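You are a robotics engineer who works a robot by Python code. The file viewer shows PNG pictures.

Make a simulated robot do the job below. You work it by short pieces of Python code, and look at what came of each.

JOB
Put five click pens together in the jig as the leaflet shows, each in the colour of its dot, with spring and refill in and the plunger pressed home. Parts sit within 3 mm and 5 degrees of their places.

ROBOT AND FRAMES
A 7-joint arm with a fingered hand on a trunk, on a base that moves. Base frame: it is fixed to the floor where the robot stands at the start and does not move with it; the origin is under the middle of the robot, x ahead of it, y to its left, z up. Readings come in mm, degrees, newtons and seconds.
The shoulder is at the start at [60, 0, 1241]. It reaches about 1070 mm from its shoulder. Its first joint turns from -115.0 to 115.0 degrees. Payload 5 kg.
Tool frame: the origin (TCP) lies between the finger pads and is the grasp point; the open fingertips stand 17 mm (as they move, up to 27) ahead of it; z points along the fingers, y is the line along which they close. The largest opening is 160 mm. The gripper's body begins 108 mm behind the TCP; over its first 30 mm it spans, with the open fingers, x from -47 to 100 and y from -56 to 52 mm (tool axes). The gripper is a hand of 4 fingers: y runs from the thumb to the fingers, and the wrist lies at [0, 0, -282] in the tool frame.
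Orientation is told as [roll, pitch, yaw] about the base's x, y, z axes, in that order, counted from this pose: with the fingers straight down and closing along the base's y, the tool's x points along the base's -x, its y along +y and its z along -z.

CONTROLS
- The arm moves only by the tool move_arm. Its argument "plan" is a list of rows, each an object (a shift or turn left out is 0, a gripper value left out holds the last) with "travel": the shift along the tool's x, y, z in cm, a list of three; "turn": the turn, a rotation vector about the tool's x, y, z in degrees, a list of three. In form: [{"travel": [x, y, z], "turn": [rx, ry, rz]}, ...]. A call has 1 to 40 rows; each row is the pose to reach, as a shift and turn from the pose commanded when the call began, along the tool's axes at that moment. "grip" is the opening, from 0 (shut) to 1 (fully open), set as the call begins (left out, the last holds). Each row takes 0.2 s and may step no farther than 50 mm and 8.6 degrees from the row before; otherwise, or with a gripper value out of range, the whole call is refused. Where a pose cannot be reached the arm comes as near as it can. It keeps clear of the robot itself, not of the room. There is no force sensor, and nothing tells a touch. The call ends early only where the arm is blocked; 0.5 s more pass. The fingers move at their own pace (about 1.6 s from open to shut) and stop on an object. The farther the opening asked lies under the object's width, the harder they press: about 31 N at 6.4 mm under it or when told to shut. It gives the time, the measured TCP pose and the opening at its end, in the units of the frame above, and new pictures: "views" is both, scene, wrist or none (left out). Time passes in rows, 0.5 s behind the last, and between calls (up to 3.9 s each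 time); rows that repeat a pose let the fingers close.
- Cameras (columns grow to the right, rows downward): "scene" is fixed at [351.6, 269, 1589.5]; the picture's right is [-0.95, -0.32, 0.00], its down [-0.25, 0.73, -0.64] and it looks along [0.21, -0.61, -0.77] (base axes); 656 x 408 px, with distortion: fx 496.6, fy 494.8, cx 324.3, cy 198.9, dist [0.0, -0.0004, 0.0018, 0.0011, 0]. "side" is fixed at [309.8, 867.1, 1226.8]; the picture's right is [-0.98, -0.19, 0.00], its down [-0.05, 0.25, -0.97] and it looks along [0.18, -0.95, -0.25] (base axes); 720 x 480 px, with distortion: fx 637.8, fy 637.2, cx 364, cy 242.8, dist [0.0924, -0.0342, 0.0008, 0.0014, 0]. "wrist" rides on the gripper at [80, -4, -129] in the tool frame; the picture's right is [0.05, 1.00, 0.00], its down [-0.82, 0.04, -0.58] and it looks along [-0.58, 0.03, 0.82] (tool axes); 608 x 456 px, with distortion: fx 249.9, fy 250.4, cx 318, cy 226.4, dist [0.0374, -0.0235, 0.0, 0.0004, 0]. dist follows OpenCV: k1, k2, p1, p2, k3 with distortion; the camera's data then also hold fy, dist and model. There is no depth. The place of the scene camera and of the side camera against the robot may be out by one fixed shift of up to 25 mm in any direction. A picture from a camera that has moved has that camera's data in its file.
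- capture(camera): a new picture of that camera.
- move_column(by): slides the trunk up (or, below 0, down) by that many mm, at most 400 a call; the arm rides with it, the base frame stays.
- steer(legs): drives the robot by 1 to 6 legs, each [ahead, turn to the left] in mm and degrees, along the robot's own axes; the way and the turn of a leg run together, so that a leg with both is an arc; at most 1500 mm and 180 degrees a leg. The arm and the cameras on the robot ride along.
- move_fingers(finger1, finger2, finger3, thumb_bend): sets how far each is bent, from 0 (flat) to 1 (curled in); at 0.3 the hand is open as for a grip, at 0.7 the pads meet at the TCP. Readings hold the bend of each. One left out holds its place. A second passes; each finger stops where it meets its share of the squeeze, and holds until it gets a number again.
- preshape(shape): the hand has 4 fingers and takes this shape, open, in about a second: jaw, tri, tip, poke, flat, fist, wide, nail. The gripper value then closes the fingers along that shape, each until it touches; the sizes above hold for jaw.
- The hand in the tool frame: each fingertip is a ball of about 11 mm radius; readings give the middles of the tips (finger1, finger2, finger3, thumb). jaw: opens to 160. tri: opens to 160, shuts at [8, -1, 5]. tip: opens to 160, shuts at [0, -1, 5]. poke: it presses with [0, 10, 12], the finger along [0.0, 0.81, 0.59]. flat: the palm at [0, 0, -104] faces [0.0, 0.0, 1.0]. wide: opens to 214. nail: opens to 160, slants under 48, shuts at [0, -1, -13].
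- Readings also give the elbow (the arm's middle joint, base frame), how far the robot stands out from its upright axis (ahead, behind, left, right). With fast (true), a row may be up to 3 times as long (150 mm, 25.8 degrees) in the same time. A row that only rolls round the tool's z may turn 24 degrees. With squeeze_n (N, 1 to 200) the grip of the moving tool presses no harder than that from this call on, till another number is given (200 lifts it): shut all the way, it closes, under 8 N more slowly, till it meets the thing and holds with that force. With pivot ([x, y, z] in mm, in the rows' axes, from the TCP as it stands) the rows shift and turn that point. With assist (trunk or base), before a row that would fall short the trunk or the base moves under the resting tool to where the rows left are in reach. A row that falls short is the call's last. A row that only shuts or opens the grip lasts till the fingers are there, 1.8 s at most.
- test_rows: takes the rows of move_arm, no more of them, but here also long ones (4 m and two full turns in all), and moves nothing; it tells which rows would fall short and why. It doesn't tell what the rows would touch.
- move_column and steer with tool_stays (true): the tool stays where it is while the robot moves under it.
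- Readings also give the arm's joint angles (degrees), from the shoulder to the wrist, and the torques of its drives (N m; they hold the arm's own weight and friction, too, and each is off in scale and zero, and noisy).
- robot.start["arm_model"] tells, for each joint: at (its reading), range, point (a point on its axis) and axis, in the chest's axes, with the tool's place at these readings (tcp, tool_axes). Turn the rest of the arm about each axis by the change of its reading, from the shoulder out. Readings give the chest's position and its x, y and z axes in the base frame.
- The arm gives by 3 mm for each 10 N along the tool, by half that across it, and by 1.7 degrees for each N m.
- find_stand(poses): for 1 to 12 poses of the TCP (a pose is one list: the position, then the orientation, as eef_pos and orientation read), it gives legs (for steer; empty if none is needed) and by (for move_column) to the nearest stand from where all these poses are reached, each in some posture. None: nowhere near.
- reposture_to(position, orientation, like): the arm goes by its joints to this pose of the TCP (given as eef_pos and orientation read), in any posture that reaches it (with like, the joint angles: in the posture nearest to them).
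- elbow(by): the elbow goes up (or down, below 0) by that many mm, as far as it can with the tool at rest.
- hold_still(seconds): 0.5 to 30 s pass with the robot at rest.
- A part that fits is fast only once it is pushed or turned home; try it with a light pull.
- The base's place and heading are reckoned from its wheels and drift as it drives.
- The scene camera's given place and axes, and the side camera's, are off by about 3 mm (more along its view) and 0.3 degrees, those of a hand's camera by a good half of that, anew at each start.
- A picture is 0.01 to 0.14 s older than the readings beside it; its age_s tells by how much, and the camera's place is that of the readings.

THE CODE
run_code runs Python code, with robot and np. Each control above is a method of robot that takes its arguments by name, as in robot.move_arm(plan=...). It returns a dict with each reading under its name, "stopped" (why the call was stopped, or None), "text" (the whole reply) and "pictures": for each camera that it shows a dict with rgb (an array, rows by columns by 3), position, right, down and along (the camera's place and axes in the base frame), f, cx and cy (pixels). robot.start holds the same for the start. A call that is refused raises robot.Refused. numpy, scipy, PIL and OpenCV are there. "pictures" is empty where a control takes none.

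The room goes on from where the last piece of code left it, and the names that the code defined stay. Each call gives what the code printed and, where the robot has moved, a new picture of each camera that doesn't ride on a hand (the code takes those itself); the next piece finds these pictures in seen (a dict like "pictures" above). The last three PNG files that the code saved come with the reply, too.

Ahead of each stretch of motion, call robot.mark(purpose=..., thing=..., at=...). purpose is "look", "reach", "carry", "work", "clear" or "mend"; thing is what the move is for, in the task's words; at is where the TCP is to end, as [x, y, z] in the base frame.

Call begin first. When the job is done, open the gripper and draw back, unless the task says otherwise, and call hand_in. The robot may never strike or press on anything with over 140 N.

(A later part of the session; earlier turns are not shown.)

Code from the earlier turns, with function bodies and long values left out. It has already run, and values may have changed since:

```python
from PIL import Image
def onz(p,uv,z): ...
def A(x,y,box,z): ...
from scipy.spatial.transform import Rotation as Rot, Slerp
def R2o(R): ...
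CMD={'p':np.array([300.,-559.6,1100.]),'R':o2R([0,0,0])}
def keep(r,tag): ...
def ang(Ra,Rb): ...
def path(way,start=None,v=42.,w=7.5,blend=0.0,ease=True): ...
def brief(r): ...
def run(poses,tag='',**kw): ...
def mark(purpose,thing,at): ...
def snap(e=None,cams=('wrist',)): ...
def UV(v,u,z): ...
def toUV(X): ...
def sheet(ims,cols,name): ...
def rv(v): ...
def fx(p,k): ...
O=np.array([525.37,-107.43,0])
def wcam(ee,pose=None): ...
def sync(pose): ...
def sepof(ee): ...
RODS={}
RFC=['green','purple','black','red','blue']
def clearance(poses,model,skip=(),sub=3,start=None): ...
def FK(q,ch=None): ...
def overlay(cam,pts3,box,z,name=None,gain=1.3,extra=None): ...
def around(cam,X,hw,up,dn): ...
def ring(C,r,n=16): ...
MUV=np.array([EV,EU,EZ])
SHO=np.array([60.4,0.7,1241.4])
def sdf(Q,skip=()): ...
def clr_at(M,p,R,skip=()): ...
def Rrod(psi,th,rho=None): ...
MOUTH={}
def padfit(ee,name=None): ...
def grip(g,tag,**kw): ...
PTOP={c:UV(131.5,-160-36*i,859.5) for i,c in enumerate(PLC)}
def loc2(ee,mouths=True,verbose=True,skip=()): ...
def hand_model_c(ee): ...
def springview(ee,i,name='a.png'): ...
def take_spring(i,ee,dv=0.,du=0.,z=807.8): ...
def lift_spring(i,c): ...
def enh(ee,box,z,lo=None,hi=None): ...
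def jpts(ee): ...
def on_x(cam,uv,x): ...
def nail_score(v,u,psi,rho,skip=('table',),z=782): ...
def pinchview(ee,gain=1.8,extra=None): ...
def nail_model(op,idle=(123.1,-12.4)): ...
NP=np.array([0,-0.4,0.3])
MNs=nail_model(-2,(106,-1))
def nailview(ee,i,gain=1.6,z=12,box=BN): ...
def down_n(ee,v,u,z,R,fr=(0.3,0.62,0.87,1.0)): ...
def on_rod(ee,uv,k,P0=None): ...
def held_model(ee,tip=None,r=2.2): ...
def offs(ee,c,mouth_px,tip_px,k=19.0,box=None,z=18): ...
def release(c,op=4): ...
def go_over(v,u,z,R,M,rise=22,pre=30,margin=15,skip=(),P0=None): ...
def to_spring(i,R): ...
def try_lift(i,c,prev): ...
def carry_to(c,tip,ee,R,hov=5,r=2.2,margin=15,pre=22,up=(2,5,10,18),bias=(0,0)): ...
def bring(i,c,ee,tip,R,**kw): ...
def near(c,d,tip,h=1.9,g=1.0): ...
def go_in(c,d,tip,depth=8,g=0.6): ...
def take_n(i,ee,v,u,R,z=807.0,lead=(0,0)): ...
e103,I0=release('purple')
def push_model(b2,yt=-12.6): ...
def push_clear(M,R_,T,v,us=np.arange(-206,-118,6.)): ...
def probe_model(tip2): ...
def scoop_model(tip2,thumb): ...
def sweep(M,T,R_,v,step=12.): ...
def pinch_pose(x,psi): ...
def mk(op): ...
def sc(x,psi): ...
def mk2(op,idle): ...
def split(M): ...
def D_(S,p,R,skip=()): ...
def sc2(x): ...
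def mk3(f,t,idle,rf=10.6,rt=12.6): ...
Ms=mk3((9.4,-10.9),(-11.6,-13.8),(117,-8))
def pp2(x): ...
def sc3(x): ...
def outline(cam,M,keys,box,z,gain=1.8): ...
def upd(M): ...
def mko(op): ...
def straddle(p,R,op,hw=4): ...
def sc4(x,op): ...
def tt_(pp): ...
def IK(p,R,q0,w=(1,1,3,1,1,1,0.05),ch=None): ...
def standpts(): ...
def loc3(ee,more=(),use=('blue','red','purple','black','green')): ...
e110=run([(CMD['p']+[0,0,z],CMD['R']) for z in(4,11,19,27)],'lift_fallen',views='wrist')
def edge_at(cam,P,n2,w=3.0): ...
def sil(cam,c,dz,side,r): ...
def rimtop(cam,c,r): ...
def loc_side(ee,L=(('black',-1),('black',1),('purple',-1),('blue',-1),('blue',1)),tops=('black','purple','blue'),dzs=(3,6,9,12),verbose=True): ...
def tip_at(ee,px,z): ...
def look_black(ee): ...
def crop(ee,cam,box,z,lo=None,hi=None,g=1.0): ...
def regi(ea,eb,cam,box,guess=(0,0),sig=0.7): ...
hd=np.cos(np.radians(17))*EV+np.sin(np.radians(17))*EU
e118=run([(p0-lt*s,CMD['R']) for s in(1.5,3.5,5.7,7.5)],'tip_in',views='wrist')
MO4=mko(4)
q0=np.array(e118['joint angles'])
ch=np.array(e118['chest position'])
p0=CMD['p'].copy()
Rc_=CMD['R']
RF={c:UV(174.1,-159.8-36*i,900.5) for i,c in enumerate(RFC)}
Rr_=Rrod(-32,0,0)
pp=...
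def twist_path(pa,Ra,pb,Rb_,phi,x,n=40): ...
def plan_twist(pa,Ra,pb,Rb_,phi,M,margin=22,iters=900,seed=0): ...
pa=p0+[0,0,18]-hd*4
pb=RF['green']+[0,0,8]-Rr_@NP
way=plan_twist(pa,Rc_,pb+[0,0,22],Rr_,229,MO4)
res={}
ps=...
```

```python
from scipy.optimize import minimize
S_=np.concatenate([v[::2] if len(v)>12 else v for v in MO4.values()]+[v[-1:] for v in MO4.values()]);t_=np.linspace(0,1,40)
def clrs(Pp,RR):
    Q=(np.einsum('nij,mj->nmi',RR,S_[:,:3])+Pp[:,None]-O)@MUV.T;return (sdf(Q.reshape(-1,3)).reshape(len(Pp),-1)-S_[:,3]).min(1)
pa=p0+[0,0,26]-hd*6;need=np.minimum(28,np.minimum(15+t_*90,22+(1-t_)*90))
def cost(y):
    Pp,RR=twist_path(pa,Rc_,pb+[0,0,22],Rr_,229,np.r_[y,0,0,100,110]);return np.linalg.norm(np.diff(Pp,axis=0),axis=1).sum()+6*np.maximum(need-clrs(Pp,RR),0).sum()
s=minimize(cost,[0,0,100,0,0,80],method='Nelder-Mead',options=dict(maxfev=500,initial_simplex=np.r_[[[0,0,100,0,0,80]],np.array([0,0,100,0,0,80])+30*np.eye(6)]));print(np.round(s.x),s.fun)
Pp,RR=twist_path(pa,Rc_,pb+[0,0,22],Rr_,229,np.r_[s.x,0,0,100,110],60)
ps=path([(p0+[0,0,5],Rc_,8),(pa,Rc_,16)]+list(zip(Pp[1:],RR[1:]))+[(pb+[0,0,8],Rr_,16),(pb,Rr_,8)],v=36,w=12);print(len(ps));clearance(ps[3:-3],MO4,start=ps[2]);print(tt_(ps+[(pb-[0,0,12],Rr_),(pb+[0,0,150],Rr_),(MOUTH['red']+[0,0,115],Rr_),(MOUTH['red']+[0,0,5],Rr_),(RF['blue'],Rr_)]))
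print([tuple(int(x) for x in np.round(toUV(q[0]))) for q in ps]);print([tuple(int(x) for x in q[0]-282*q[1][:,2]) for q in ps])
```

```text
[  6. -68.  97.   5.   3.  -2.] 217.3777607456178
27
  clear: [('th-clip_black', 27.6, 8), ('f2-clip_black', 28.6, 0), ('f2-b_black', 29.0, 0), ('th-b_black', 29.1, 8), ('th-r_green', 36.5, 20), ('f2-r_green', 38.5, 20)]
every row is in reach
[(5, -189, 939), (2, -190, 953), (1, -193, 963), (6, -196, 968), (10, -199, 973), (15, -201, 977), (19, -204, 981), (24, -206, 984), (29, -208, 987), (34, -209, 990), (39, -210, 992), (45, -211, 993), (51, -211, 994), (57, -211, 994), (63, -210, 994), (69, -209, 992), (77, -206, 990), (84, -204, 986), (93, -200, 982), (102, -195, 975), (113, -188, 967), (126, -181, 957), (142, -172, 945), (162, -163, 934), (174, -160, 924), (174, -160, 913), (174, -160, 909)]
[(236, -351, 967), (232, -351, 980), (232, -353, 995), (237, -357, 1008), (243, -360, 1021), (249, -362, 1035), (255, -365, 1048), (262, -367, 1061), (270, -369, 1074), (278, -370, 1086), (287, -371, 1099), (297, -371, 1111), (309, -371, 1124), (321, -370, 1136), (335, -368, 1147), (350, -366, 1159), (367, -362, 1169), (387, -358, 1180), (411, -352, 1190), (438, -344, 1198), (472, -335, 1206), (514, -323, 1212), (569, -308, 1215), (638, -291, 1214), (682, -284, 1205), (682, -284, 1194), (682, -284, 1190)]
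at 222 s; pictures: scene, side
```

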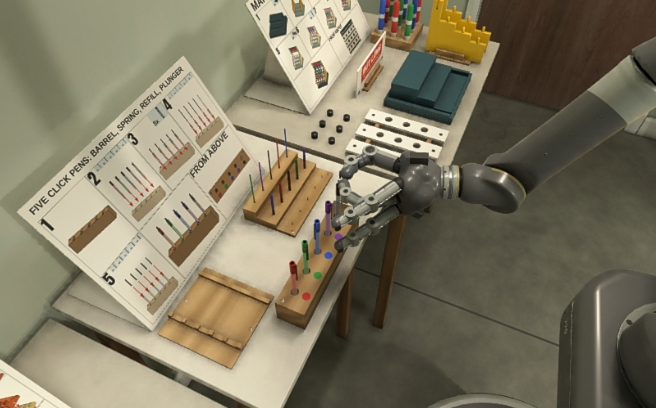

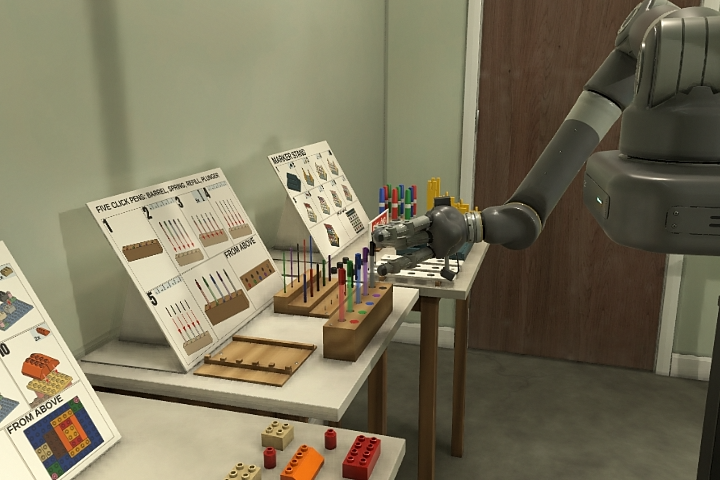

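```python
way=[];prev=(pa,Rc_)
for k,(p,R) in enumerate(zip(Pp[1:],RR[1:])):
    dw=np.linalg.norm((p-282*R[:,2])-(prev[0]-282*prev[1][:,2]));dp=np.linalg.norm(p-prev[0]);vw=45 if k<52 else 30
    way.append((p,R,min(36,vw*dp/dw)));prev=(p,R)
ps=path([(p0+[0,0,5],Rc_,8),(pa,Rc_,16)]+way+[(pb+[0,0,8],Rr_,16),(pb,Rr_,8)],v=36,w=13);print(len(ps));clearance(ps[3:-3],MO4,start=ps[2]);s=tt_(ps+[(pb-[0,0,12],Rr_)]);print(s)
if 'every' in s:
    mark('reach','green refill',RF['green']-[0,0,3])
    e119=run(ps,'hov_rgreen',fast=True,views='wrist');loc2(e119);snap(e119,('scene','side'))
    Image.fromarray(np.clip(e119['pictures']['wrist']['rgb']*1.2,0,255).astype(np.uint8)).resize((1216,912),Image.LANCZOS).save('a.png')
    sheet([Image.fromarray(e['pictures']['scene']['rgb']).crop((230,130,430,340)).resize((900,945),Image.LANCZOS) for e in(snap(e110,()) if 'scene' in e110['pictures'] else e103,e119)],2,'b.png')
```

```text
27
  clear: [('th-clip_black', 27.5, 7), ('th-b_black', 29.0, 7), ('f2-clip_black', 29.8, 0), ('f2-b_black', 30.1, 0), ('th-r_green', 33.6, 20), ('f2-r_green', 33.9, 20)]
every row is in reach
t 226.1 pos [607.7, -309.9, 973.7] ori [-11.8, 35.8, 171.5] w 5.2 stop None | cmd [ 682.3 -284.2  908.8] dR 49.56
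   tips [[30.2, 125.0, -14.9], [-0.4, 13.5, -11.8], [-30.1, 124.4, -14.6], [-0.4, -14.5, -13.5]] bend [0.02, 0.73, 0.01, 0.86] q [47.9, 38.9, 6.9, 110.1, -98.1, -30.6, 172.2]
  used []
  fix [0. 0. 0.] [0. 0. 0.] [] res 0 vs cmd [-71.9 -32.9  65.7]
at 226 s; pictures: scene, side, a.png, b.png
```

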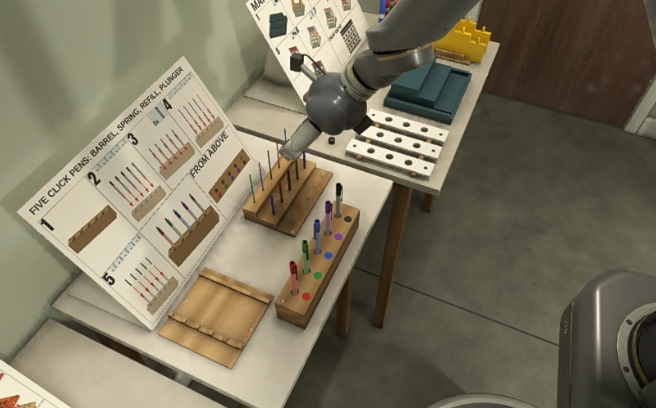

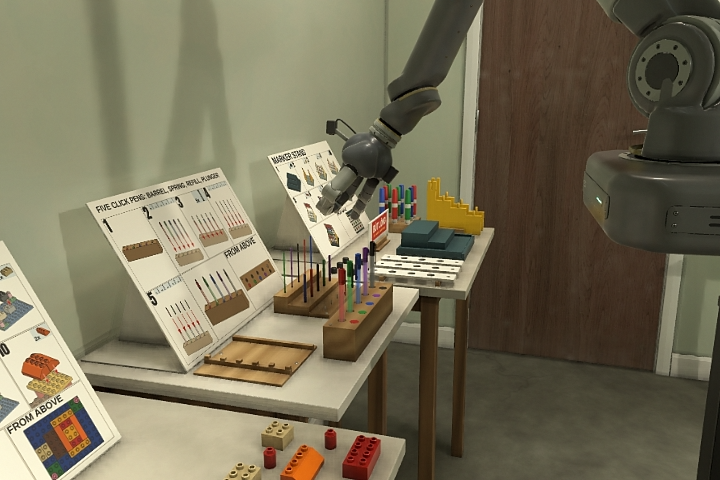

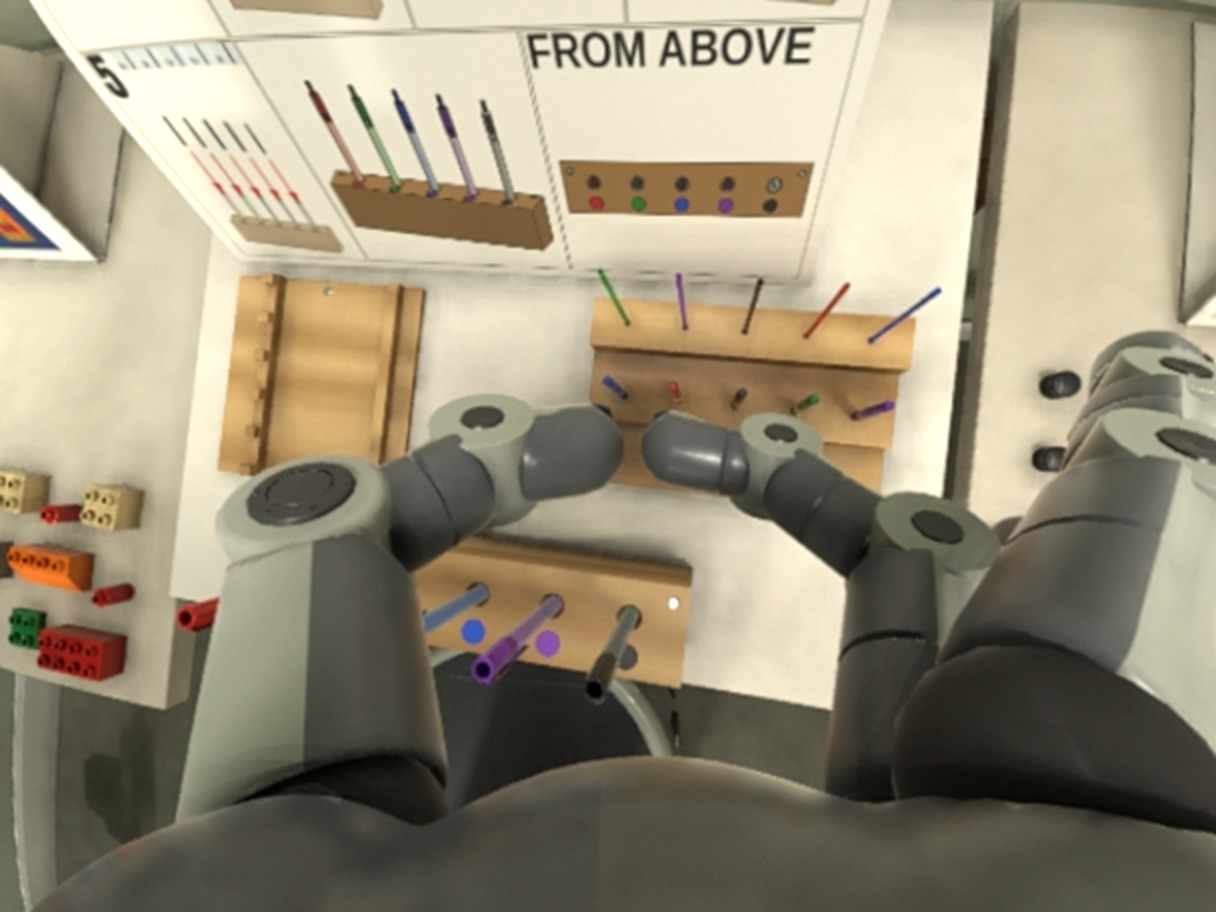

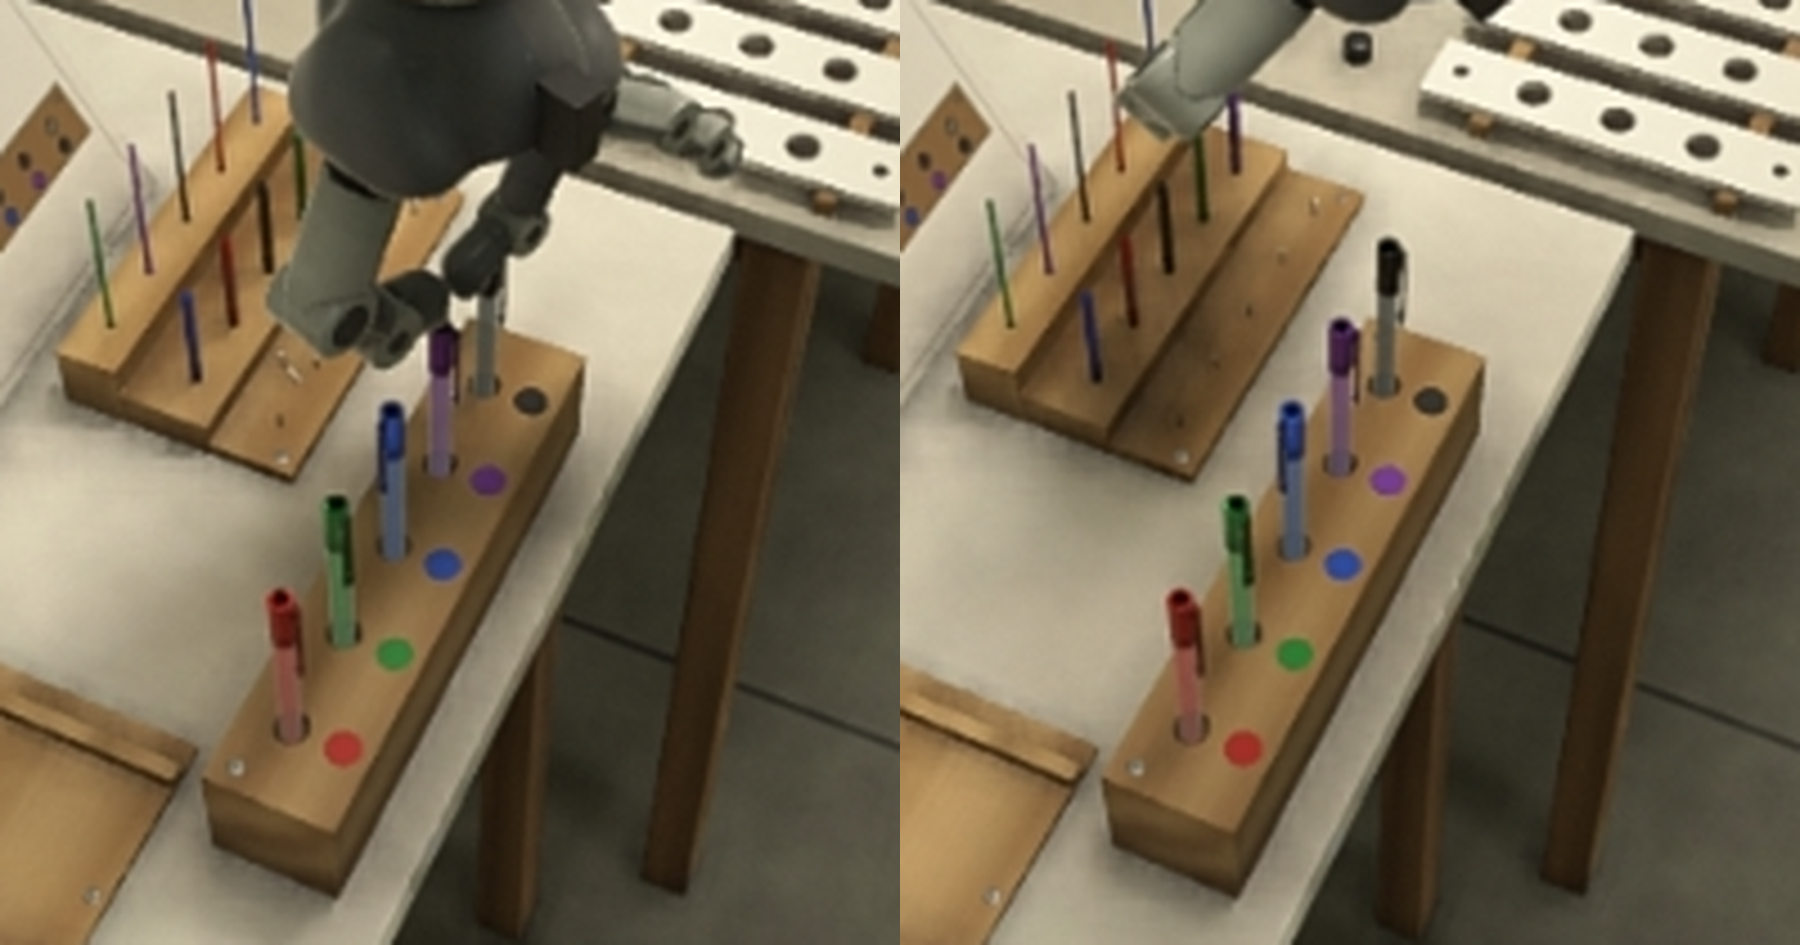

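```python
print({k:v for k,v in e119.items() if k not in('pictures','hm','pose','obs','cmd','fingertips','chest axes')})
qa=np.array(e119['joint angles']);ch=np.array(e119['chest position'])
for c,dz in(('green',40),('green',70),('green',100),('purple',60),('black',60),('blue',60)):
    pb_=RF[c]+[0,0,dz];qb=IK(pb_,Rr_,[20,55,-10,75,0,55,75],ch=ch);pp=[FK(qa+(qb-qa)*s,ch)[:2] for s in np.linspace(0,1,40)]
    print(c,dz,np.round(qb),'len',round(sum(np.linalg.norm(a[0]-b[0]) for a,b in zip(pp,pp[1:]))),'zmin',round(min(p[0][2] for p in pp)),end='');clearance(pp,MO4,start=pp[0],sub=1)
    print('    ',[tuple(int(x) for x in toUV(p[0])) for p in pp[::5]])
```

```text
{'stopped': None, 'time': 226.1, 'eef_pos': [607.7, -309.9, 973.7], 'orientation': [-11.8, 35.8, 171.5], 'gripper_width': 5.2, 'shape': 'nail', 'bend': [0.02, 0.73, 0.01, 0.86], 'joint angles': [47.9, 38.9, 6.9, 110.1, -98.1, -30.6, 172.2], 'joint torques': [0.57, -18.47, 2.5, -11.22, 0.57, -0.26, -0.1], 'elbow': [247.5, -200.7, 1510.6], 'out of reach, approached as far as the arm can': 'row 19 (row 19: joint 7 at its end (1 is at the shoulder); short by 15.0 mm and 11.0 degrees)', "joints allow a turn about the tool's z of": [0.0, -360.0], 'trunk travel left (down, up)': [-845.0, 145.0], 'robot x, y, heading': [0.9, -2.4, -0.0], 'stands out': [636.0, 302.0, 345.0, 454.0], 'chest position': [0.1, 1.0, 1236.3], 'tag': 'hov_rgreen'}
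green 40 [ 19.  56. -11.  70.  -7.  64.  80.] len 385 zmin 939  clear: [('th-r_purple', 38.2, 36), ('th-r_black', 39.5, 34), ('th-r_green', 39.6, 38), ('f2-r_purple', 41.0, 38), ('f2-r_green', 41.3, 39), ('th-r_red', 43.6, 31)]
     [(100, -191, 974), (142, -256, 977), (162, -309, 980), (165, -343, 978), (160, -352, 971), (154, -335, 960), (152, -293, 947), (160, -226, 939)]
green 70 [ 18.  54. -11.  70.  -8.  67.  79.] len 391 zmin 967  clear: [('th-r_black', 64.3, 32), ('th-r_purple', 65.6, 36), ('th-r_red', 65.6, 30), ('th-r_green', 68.6, 38), ('f2-r_purple', 69.4, 37), ('f2-r_black', 69.8, 36)]
     [(100, -191, 974), (142, -258, 981), (162, -313, 987), (165, -348, 990), (159, -358, 987), (152, -340, 979), (151, -296, 970), (160, -228, 966)]
green 100 [ 18.  52. -11.  69. -10.  70.  78.] len 403 zmin 974  clear: [('f1-r_blue', 85.1, 0), ('th-r_red', 87.9, 30), ('th-r_black', 88.5, 32), ('f2-r_red', 89.1, 5), ('th-r_blue', 89.4, 27), ('th-clip_black', 89.6, 0)]
     [(100, -191, 974), (142, -261, 984), (162, -318, 994), (165, -354, 1001), (158, -364, 1003), (151, -345, 999), (151, -300, 993), (160, -230, 993)]
purple 60 [ 22.  57. -11.  66.  -8.  68.  76.] len 403 zmin 958  clear: [('th-r_red', 56.1, 32), ('th-r_black', 56.4, 34), ('th-r_purple', 58.8, 38), ('th-r_blue', 59.0, 30), ('f2-r_black', 60.2, 38), ('f2-r_purple', 61.0, 39)]
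     [(100, -191, 974), (142, -265, 980), (160, -326, 985), (161, -366, 987), (153, -381, 982), (146, -367, 973), (146, -326, 963), (157, -261, 957)]
black 60 [ 24.  59. -11.  61.  -9.  71.  73.] len 423 zmin 958  clear: [('th-r_red', 56.0, 34), ('th-r_blue', 56.3, 32), ('th-r_black', 58.8, 38), ('f2-r_red', 60.4, 38), ('f2-r_black', 61.0, 39), ('f2-r_blue', 63.0, 36)]
     [(100, -191, 974), (142, -273, 980), (159, -342, 986), (157, -388, 988), (148, -407, 984), (139, -397, 975), (140, -358, 964), (154, -295, 957)]
blue 60 [ 30.  66. -11.  48. -11.  79.  66.] len 479 zmin 958  clear: [('th-r_blue', 58.4, 36), ('f2-r_blue', 61.0, 39), ('th-r_red', 64.5, 39), ('f2-r_red', 73.5, 39), ('th-r_black', 75.7, 39), ('f1-r_blue', 85.1, 0)]
     [(100, -191, 974), (144, -293, 980), (158, -379, 988), (151, -438, 992), (137, -466, 989), (126, -461, 979), (129, -426, 966), (148, -366, 958)]
at 226 s; pictures: none, as the robot has not moved
```

```python
pb_=RF['green']+[0,0,35]
for q3 in(-40,-25,-12,0,15,30,45):
    qb=IK(pb_,Rr_,[20+q3,55,q3,75,-q3,55,75],w=(0.01,0.01,30,0.01,0.01,0.01,0.01),ch=ch);F=[FK(qa+(qb-qa)*s,ch) for s in np.linspace(0,1,40)];pp=[f[:2] for f in F]
    print(q3,np.round(qb),'elbow',np.round(F[-1][2][3][0]),'len',round(sum(np.linalg.norm(a[0]-b[0]) for a,b in zip(pp,pp[1:]))),'clr %.0f'%min(clr_at(MO4,*p) for p in pp),[tuple(int(x) for x in toUV(p[0])) for p in pp[::8]])
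```

```text
-40 [  3.  63. -40.  70.  21.  72.  61.] elbow [ 418.  -42. 1383.] len 496 clr 30 [(100, -191, 974), (131, -322, 959), (107, -395, 950), (85, -383, 940), (109, -291, 929)]
-25 [ 10.  59. -25.  70.   8.  66.  71.] elbow [ 401.  -79. 1404.] len 430 clr 32 [(100, -191, 974), (146, -304, 971), (141, -369, 965), (125, -361, 951), (135, -279, 935)]
-12 [ 18.  57. -12.  70.  -5.  64.  79.] elbow [ 387. -112. 1415.] len 388 clr 33 [(100, -191, 974), (155, -290, 977), (163, -348, 974), (152, -342, 958), (153, -269, 939)]
0 [ 25.  56.  -0.  70. -17.  63.  86.] elbow [ 373. -142. 1417.] len 358 clr 35 [(100, -191, 974), (161, -279, 981), (178, -330, 979), (172, -326, 962), (166, -260, 941)]
15 [ 33.  57.  15.  70. -33.  64.  94.] elbow [ 356. -180. 1413.] len 325 clr 35 [(100, -191, 974), (167, -265, 981), (193, -308, 980), (190, -305, 963), (179, -249, 941)]
30 [ 41.  60.  30.  70. -49.  68. 102.] elbow [ 338. -217. 1399.] len 295 clr 35 [(100, -191, 974), (171, -251, 978), (203, -286, 975), (205, -284, 959), (189, -236, 939)]
45 [ 49.  65.  45.  70. -67.  74. 107.] elbow [ 321. -253. 1373.] len 266 clr 33 [(100, -191, 974), (174, -236, 971), (212, -262, 965), (217, -260, 951), (198, -222, 935)]
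at 226 s; pictures: none, as the robot has not moved
```

```python
qb=IK(pb_,Rr_,[30,55,10,75,-10,55,75],w=(0.01,0.01,30,0.01,0.01,0.01,0.01),ch=ch)
r=robot.reposture_to(position=[float(x) for x in pb_],orientation=[float(x) for x in R2o(Rr_)],like=[float(x) for x in qb]);sync((pb_,Rr_));e120=keep(r,'over_rgreen');brief(r)
snap(e120);t,R=loc3(e120)
if np.linalg.norm(t-pb_)<4 and ang(R,Rr_)<1.5:
    pb=RF['green']+[0,0,7]-Rr_@NP;sync((t,Rr_))
    e121=run([(t+(pb-t)*f,Rr_) for f in(0.3,0.65,0.88,1)],'hov_rgreen',views='wrist',grip=3/160);t,R=loc3(e121)
    overlay(wcam(e121),np.array([t+R@NP]),(270,150,370,240),12,'a.png',gain=1.4,extra=ring(RF['green'],1.5,8))
    overlay(wcam(e121),np.array(list(RF.values())+list(PTOP.values())),(0,0,608,456),2,'b.png',gain=1.2)
```

```text
t 229.7 pos [683.4, -283.3, 935.8] ori [0.1, -0.2, 142.1] w 5.2 stop None | cmd [ 682.6 -283.9  935.5] dR 0.27
   tips [[30.2, 125.0, -14.9], [-0.4, 13.5, -11.8], [-30.1, 124.4, -14.6], [-0.4, -14.5, -13.5]] bend [0.02, 0.73, 0.01, 0.86] q [31.1, 56.9, 11.5, 69.9, -29.2, 63.8, 92.9]
  fix [-0.74 -1.25  0.29] [-0.01  0.02  0.01] [] res 0.7 vs cmd [ 0.3 -0.8  0.2]
  used ['blue', 'red', 'purple', 'black', 'green']
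t 231.0 pos [681.2, -282.3, 907.7] ori [0.0, -0.2, 142.1] w 0.0 stop None | cmd [ 682.3 -284.2  907.8] dR 0.25
   tips [[30.5, 109.4, -3.5], [0.5, 7.3, -11.2], [-29.8, 109.3, -2.9], [-0.8, -10.8, -15.1]] bend [0.15, 0.75, 0.15, 0.86] q [30.8, 59.3, 11.1, 69.7, -28.5, 61.0, 93.9]
  fix [ 0.32 -1.7   0.18] [-0.02  0.    0.01] [] res 0.4 vs cmd [-0.3  0.   0.2]
  used ['red', 'purple', 'black', 'green']
at 231 s; pictures: scene, side, a.png, b.png
```

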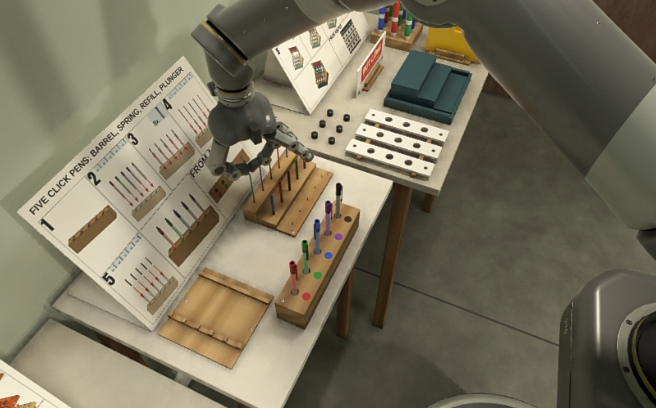

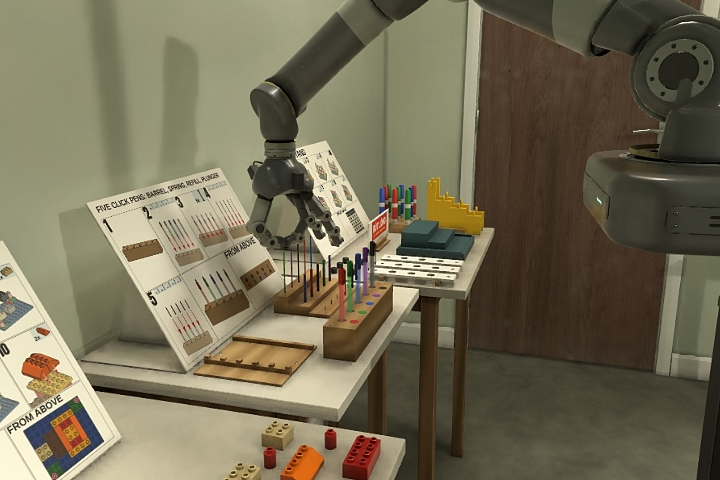

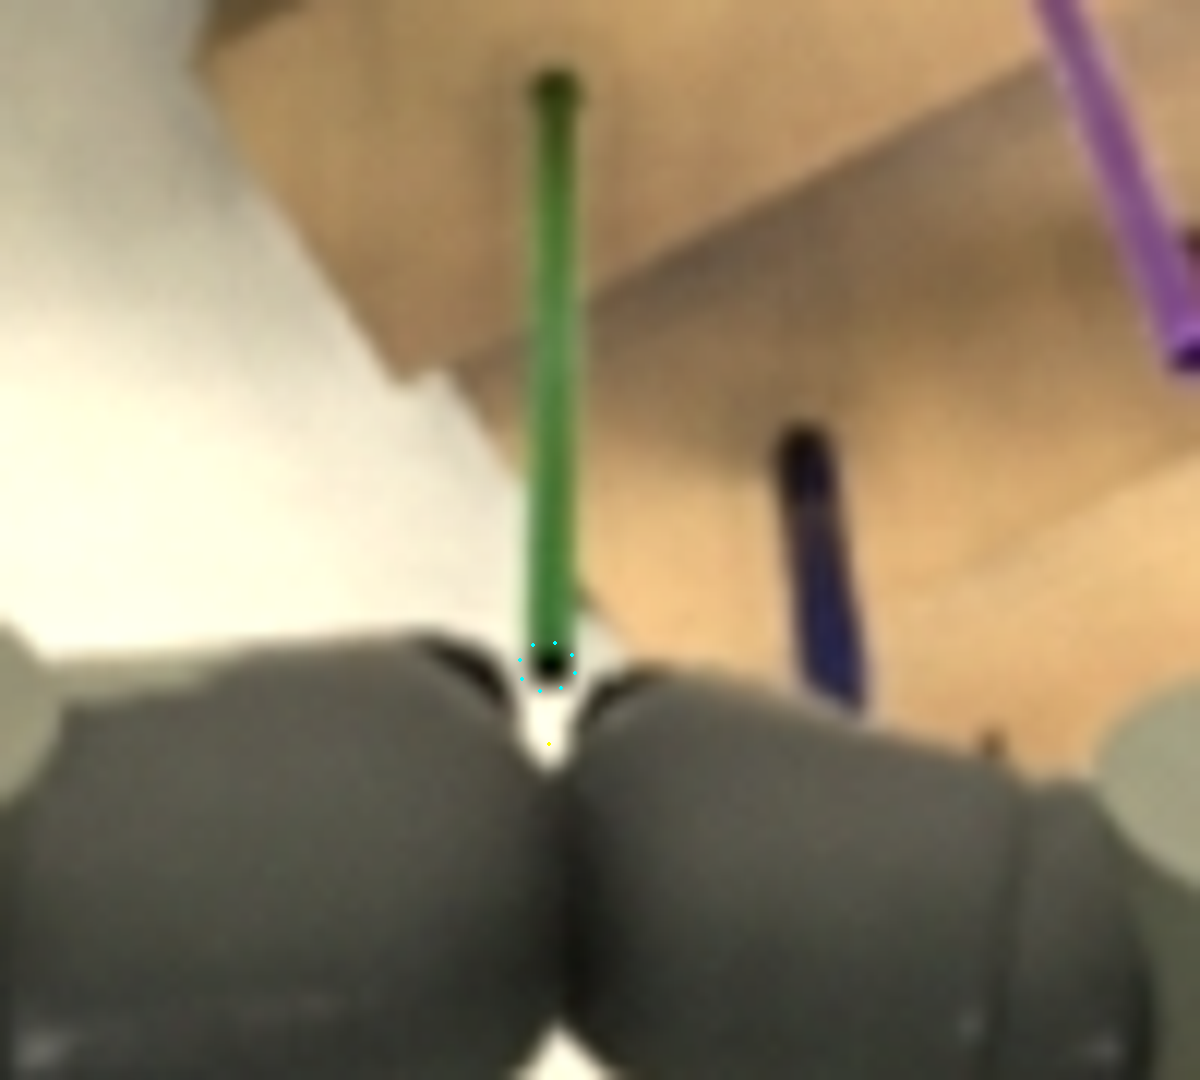

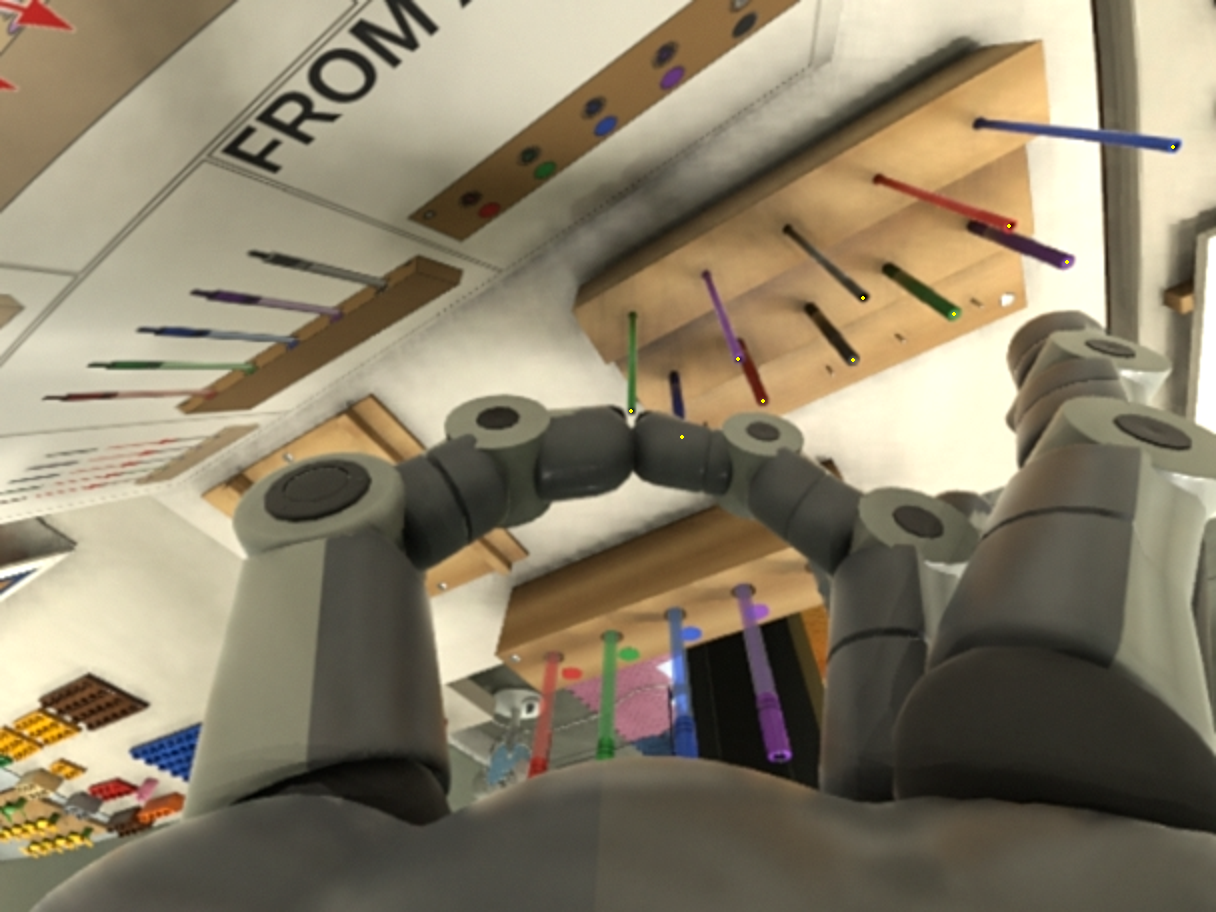

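```python
def top_in_tool(ee,X):
    t,R=ee['pose'];return R.T@(X-t)-NP
def refview(ee,c,z=22,box=(298,190,334,226),gain=1.6):
    t,R=ee['pose'];return overlay(wcam(ee),np.array([t+R@NP]),box,z,None,gain=gain,extra=ring(RF[c],1.3,6))
t,R=e121['pose'];X=onz(wcam(e121),A(550,662,(270,150),12),900.6);print(np.round(toUV(X),2));RF['green']=X
v,u,_=toUV(X);pp=down_n(e121,v,u-0.3,898.1,Rr_,fr=(0.1,0.4,0.75,1.0))
e122=run(pp,'down_rgreen',views='wrist',grip=4/160);loc3(e122);print('top in tool',np.round(top_in_tool(e122,X),2));refview(e122,'green').save('a.png')
```

```text
[ 174.33 -160.09  900.6 ]
t 232.2 pos [682.3, -284.6, 897.9] ori [-0.1, -0.2, 142.6] w 3.6 stop None | cmd [ 682.5 -284.8  898.4] dR 0.42
   tips [[30.0, 125.5, -14.8], [0.3, 11.7, -12.7], [-29.6, 125.4, -15.0], [-0.1, -15.1, -13.6]] bend [0.01, 0.73, 0.01, 0.85] q [30.8, 60.4, 11.0, 69.1, -28.5, 60.5, 93.5]
  fix [ 0.31 -0.69  0.07] [-0.04  0.03  0.01] [] res 0.7 vs cmd [ 0.3 -0.4  0.2]
  used ['s1', 'purple', 'black', 'green']
top in tool [-0.64 -0.42 -2.32]
at 232 s; pictures: scene, side, a.png
```

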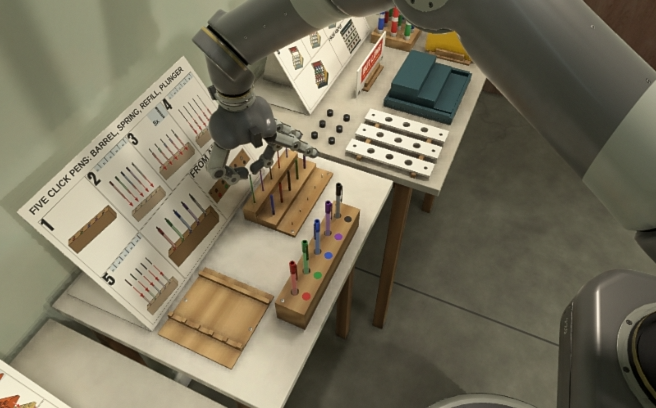

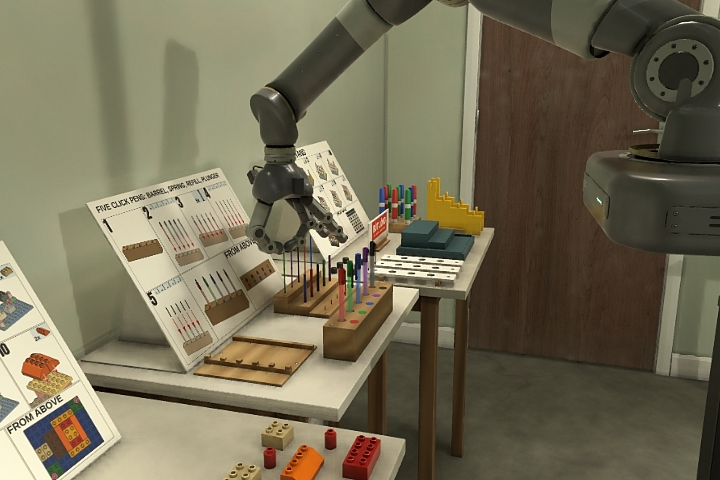

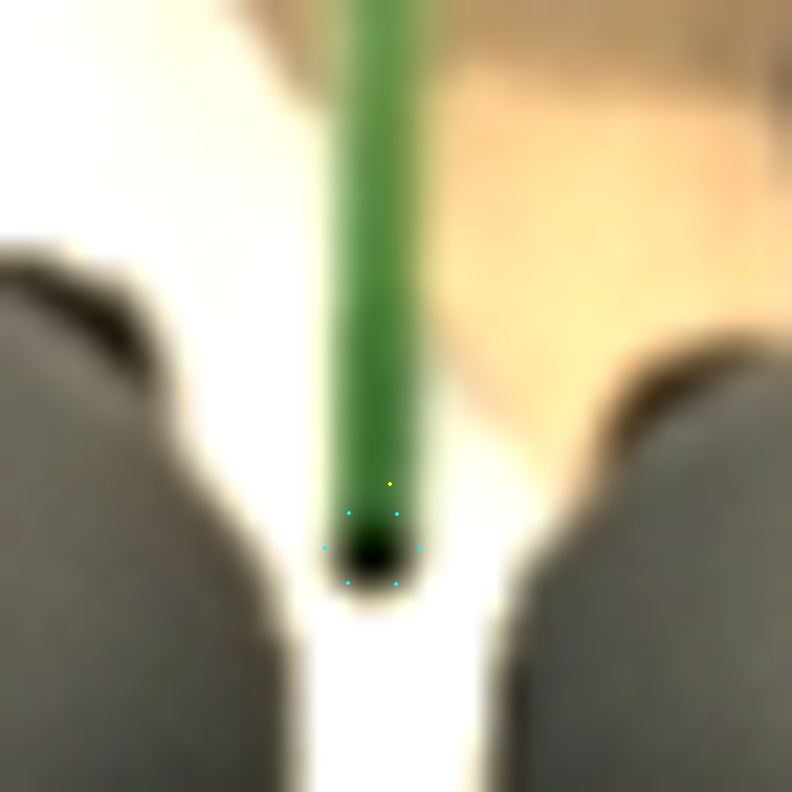

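```python
e123=grip(0,'close_rgreen',squeeze_n=3,views='wrist');loc3(e123);print(sepof(e123));i1=refview(e123,'green',z=16)
if 15.5<sepof(e123)<22:
    mark('carry','green refill',MOUTH['green']+[0,0,6])
    e124=run([(CMD['p']+[0,0,z],CMD['R']) for z in(3,9,17,27,37,43)],'lift_rgreen',views='wrist');loc3(e124);snap(e124,('scene','side'));print(sepof(e124))
    sheet([i1,refview(e124,'green',z=16)],2,'b.png')
    cD=fx(e124['pictures']['side'],'D');cS=fx(e124['pictures']['scene'],'S');P=RF['green']
    sheet([overlay(wcam(e124),None,(295,125,340,225),10,None,gain=1.4)]+[overlay(c_,None,around(c_,P,22,40,60),10,None,gain=1.5) for c_ in(cD,cS)],3,'a.png')
else:i1.save('a.png')
```

```text
t 232.9 pos [682.3, -284.6, 898.0] ori [-0.1, -0.2, 142.6] w 0.0 stop None | cmd [ 682.5 -284.8  898.4] dR 0.42
   tips [[30.3, 122.1, -13.0], [0.3, 9.3, -12.1], [-30.4, 122.7, -12.5], [0.0, -11.2, -13.8]] bend [0.04, 0.75, 0.04, 0.85] q [30.8, 60.4, 11.0, 69.1, -28.5, 60.4, 93.6]
  fix [ 0.11 -0.86 -0.07] [-0.02  0.01  0.03] [] res 2.8 vs cmd [ 0.1 -0.6  0.1]
  used ['s1', 'red', 'purple', 'black', 'green']
20.572554532677753
t 234.6 pos [682.3, -283.4, 941.2] ori [-0.1, -0.1, 142.6] w 0.0 stop None | cmd [ 682.5 -284.8  941.4] dR 0.38
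   tips [[30.0, 110.1, -3.1], [-0.1, 7.5, -11.1], [-30.2, 110.3, -4.1], [0.0, -11.2, -13.8]] bend [0.12, 0.75, 0.14, 0.85] q [30.7, 56.3, 10.7, 69.9, -28.3, 64.2, 91.7]
  fix [ 0.25 -1.58  0.17] [-0.03  0.    0.01] [] res 1.2 vs cmd [-0.1 -0.2  0. ]
  used ['purple', 'black', 'green']
18.89417899777601
at 235 s; pictures: scene, side, b.png, a.png
```

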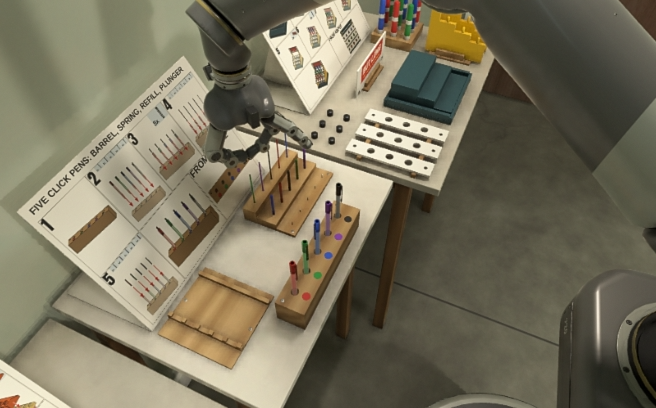

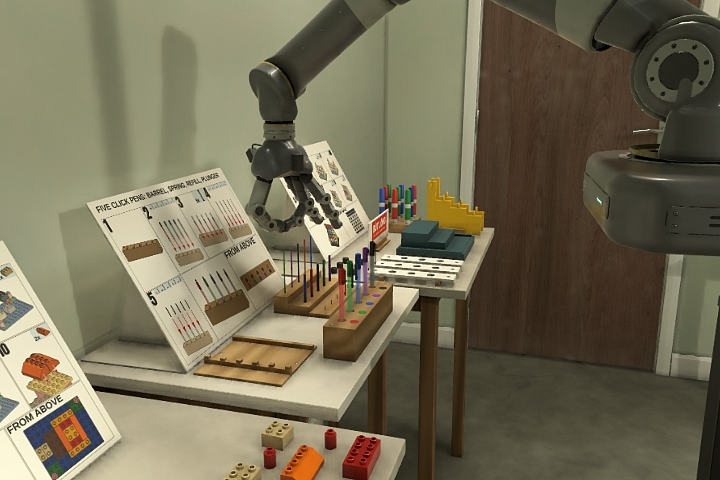

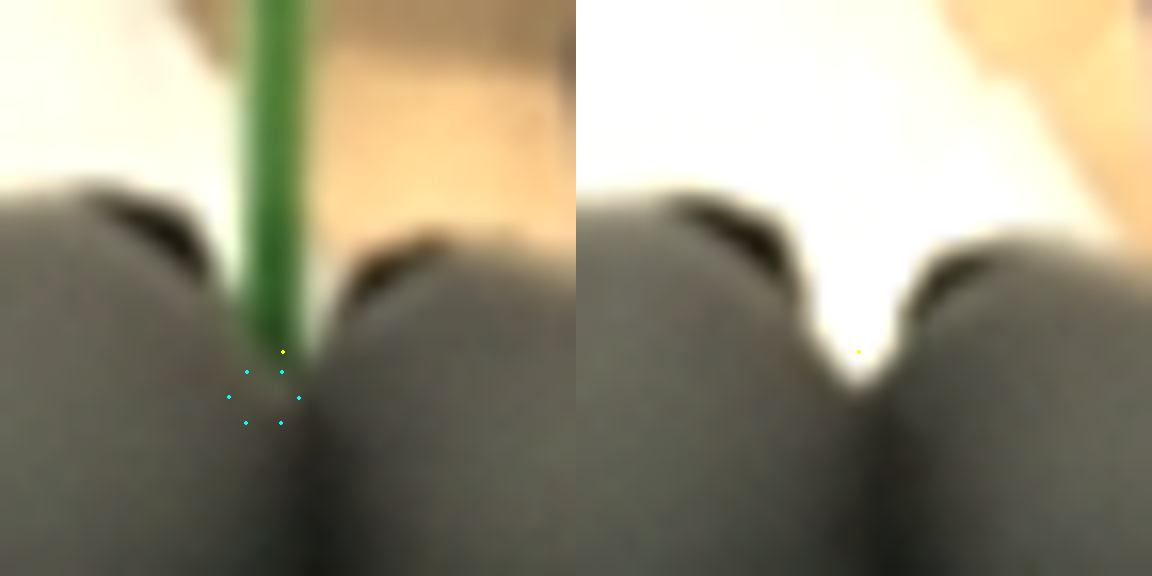

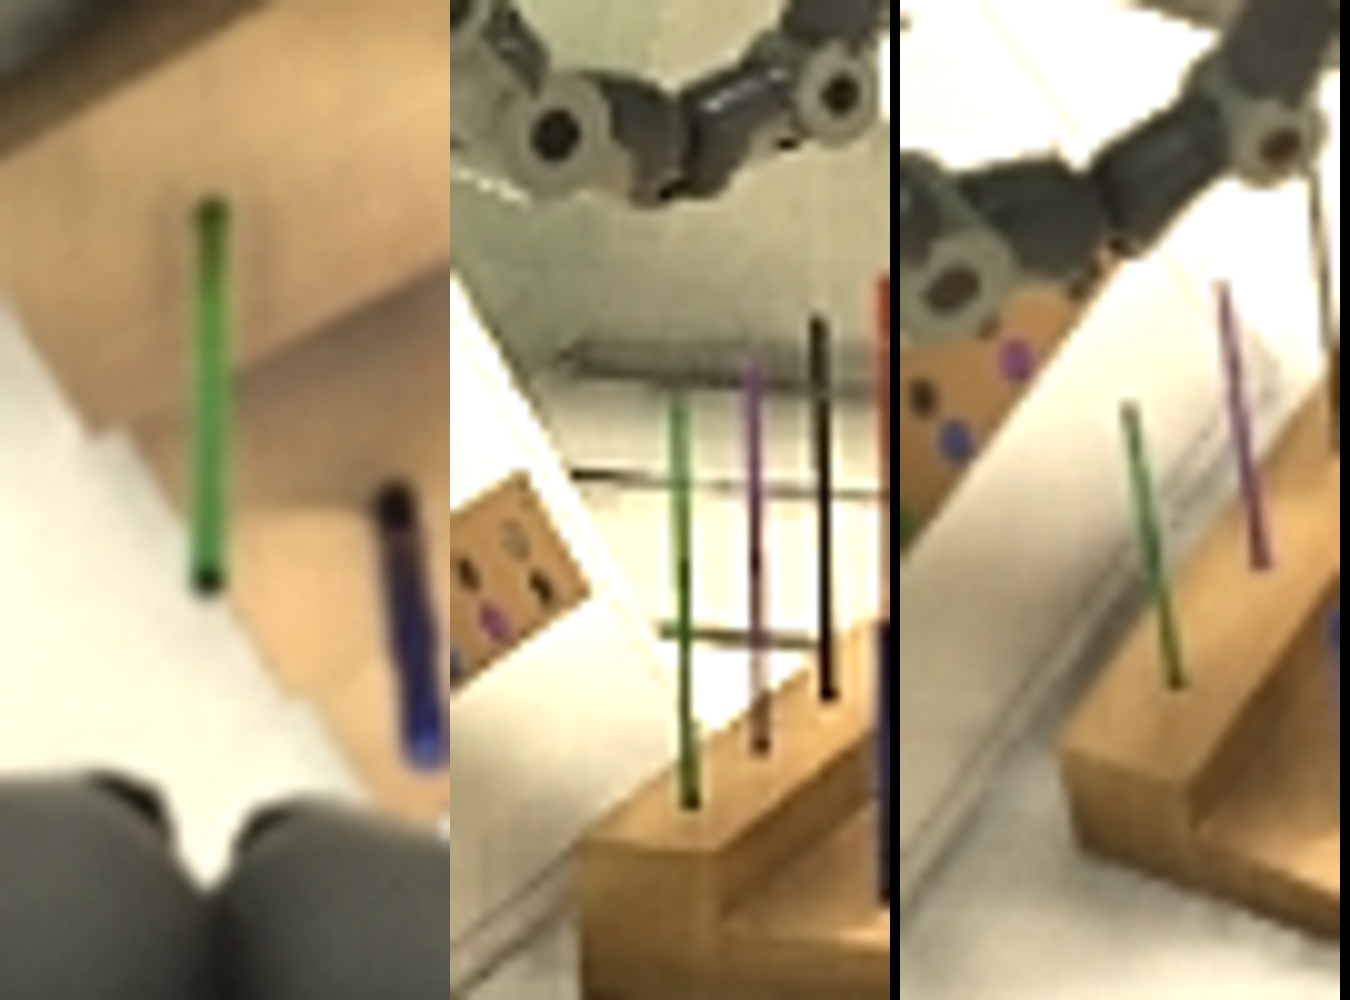

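```python
a=e122['pictures']['wrist']['rgb'].astype(float)
for row in(170,175,180,195,200):print(row,np.round(a[row,310:323,2]).astype(int))
mark('mend','green refill',RF['green']-[0,0,3])
t,R=e124['pose'];sync((t,Rr_));v,u,_=toUV(RF['green']);p1=UV(v-0.3,u,897.5)-Rr_@NP
e125=run([(p1+[0,0,z],Rr_) for z in(36,22,11,5,1.7,0)],'down_rgreen',views='wrist',grip=4/160);loc3(e125);o=top_in_tool(e125,RF['green']);print('top in tool',np.round(o,2));ims=[refview(e125,'green',z=16,gain=1.2)]
if abs(o[0])<1.3 and abs(o[1])<1.5 and -3.9<o[2]<-2.3:
    r=robot.move_arm(plan=[{"travel":[0,0,0],"turn":[0,0,0]}]*6,grip=0,squeeze_n=4,views='wrist');e126=keep(r,'close_rgreen');brief(r);loc3(e126);print(sepof(e126));ims.append(refview(e126,'green',z=16,gain=1.2))
sheet(ims,2,'a.png')
```

```text
170 [55 55 57 52 38 28 34 46 54 58 56 55 58]
175 [58 59 61 56 42 34 40 54 61 61 60 56 58]
180 [59 61 63 63 51 41 46 56 54 53 53 56 57]
195 [145 133 112  80  51  41  50  73  87  90  92  91  92]
200 [158 155 134  87  47  39  51  81  99 100  98  99 101]
t 236.3 pos [682.9, -283.4, 896.9] ori [-0.1, -0.2, 142.6] w 4.2 stop None | cmd [ 682.2 -284.5  897.8] dR 0.42
   tips [[30.5, 125.3, -14.3], [-0.3, 12.7, -11.6], [-30.2, 124.1, -15.6], [-0.1, -13.5, -13.6]] bend [0.01, 0.73, 0.02, 0.86] q [30.2, 60.3, 10.0, 69.2, -27.3, 60.2, 93.1]
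  fix [ 0.   -0.83  0.23] [-0.02  0.01  0.  ] [] res 0.5 vs cmd [0.8 0.3 0.4]
  used ['purple', 'black', 'green']
top in tool [-0.28  0.51 -2.73]
t 237.9 pos [682.9, -283.2, 896.9] ori [-0.1, -0.2, 142.6] w 0.0 stop None | cmd [ 682.2 -284.5  897.8] dR 0.42
   tips [[30.4, 110.1, -3.2], [0.3, 8.9, -11.2], [-30.1, 111.2, -5.3], [-0.8, -11.4, -14.1]] bend [0.13, 0.75, 0.12, 0.85] q [30.2, 60.3, 10.0, 69.2, -27.3, 60.2, 93.1]
  fix [ 0.04 -0.82  0.18] [-0.03  0.01 -0.  ] [] res 0.7 vs cmd [0.8 0.4 0.3]
  used ['red', 'purple', 'black']
20.535578881541177
at 238 s; pictures: scene, side, a.png
```

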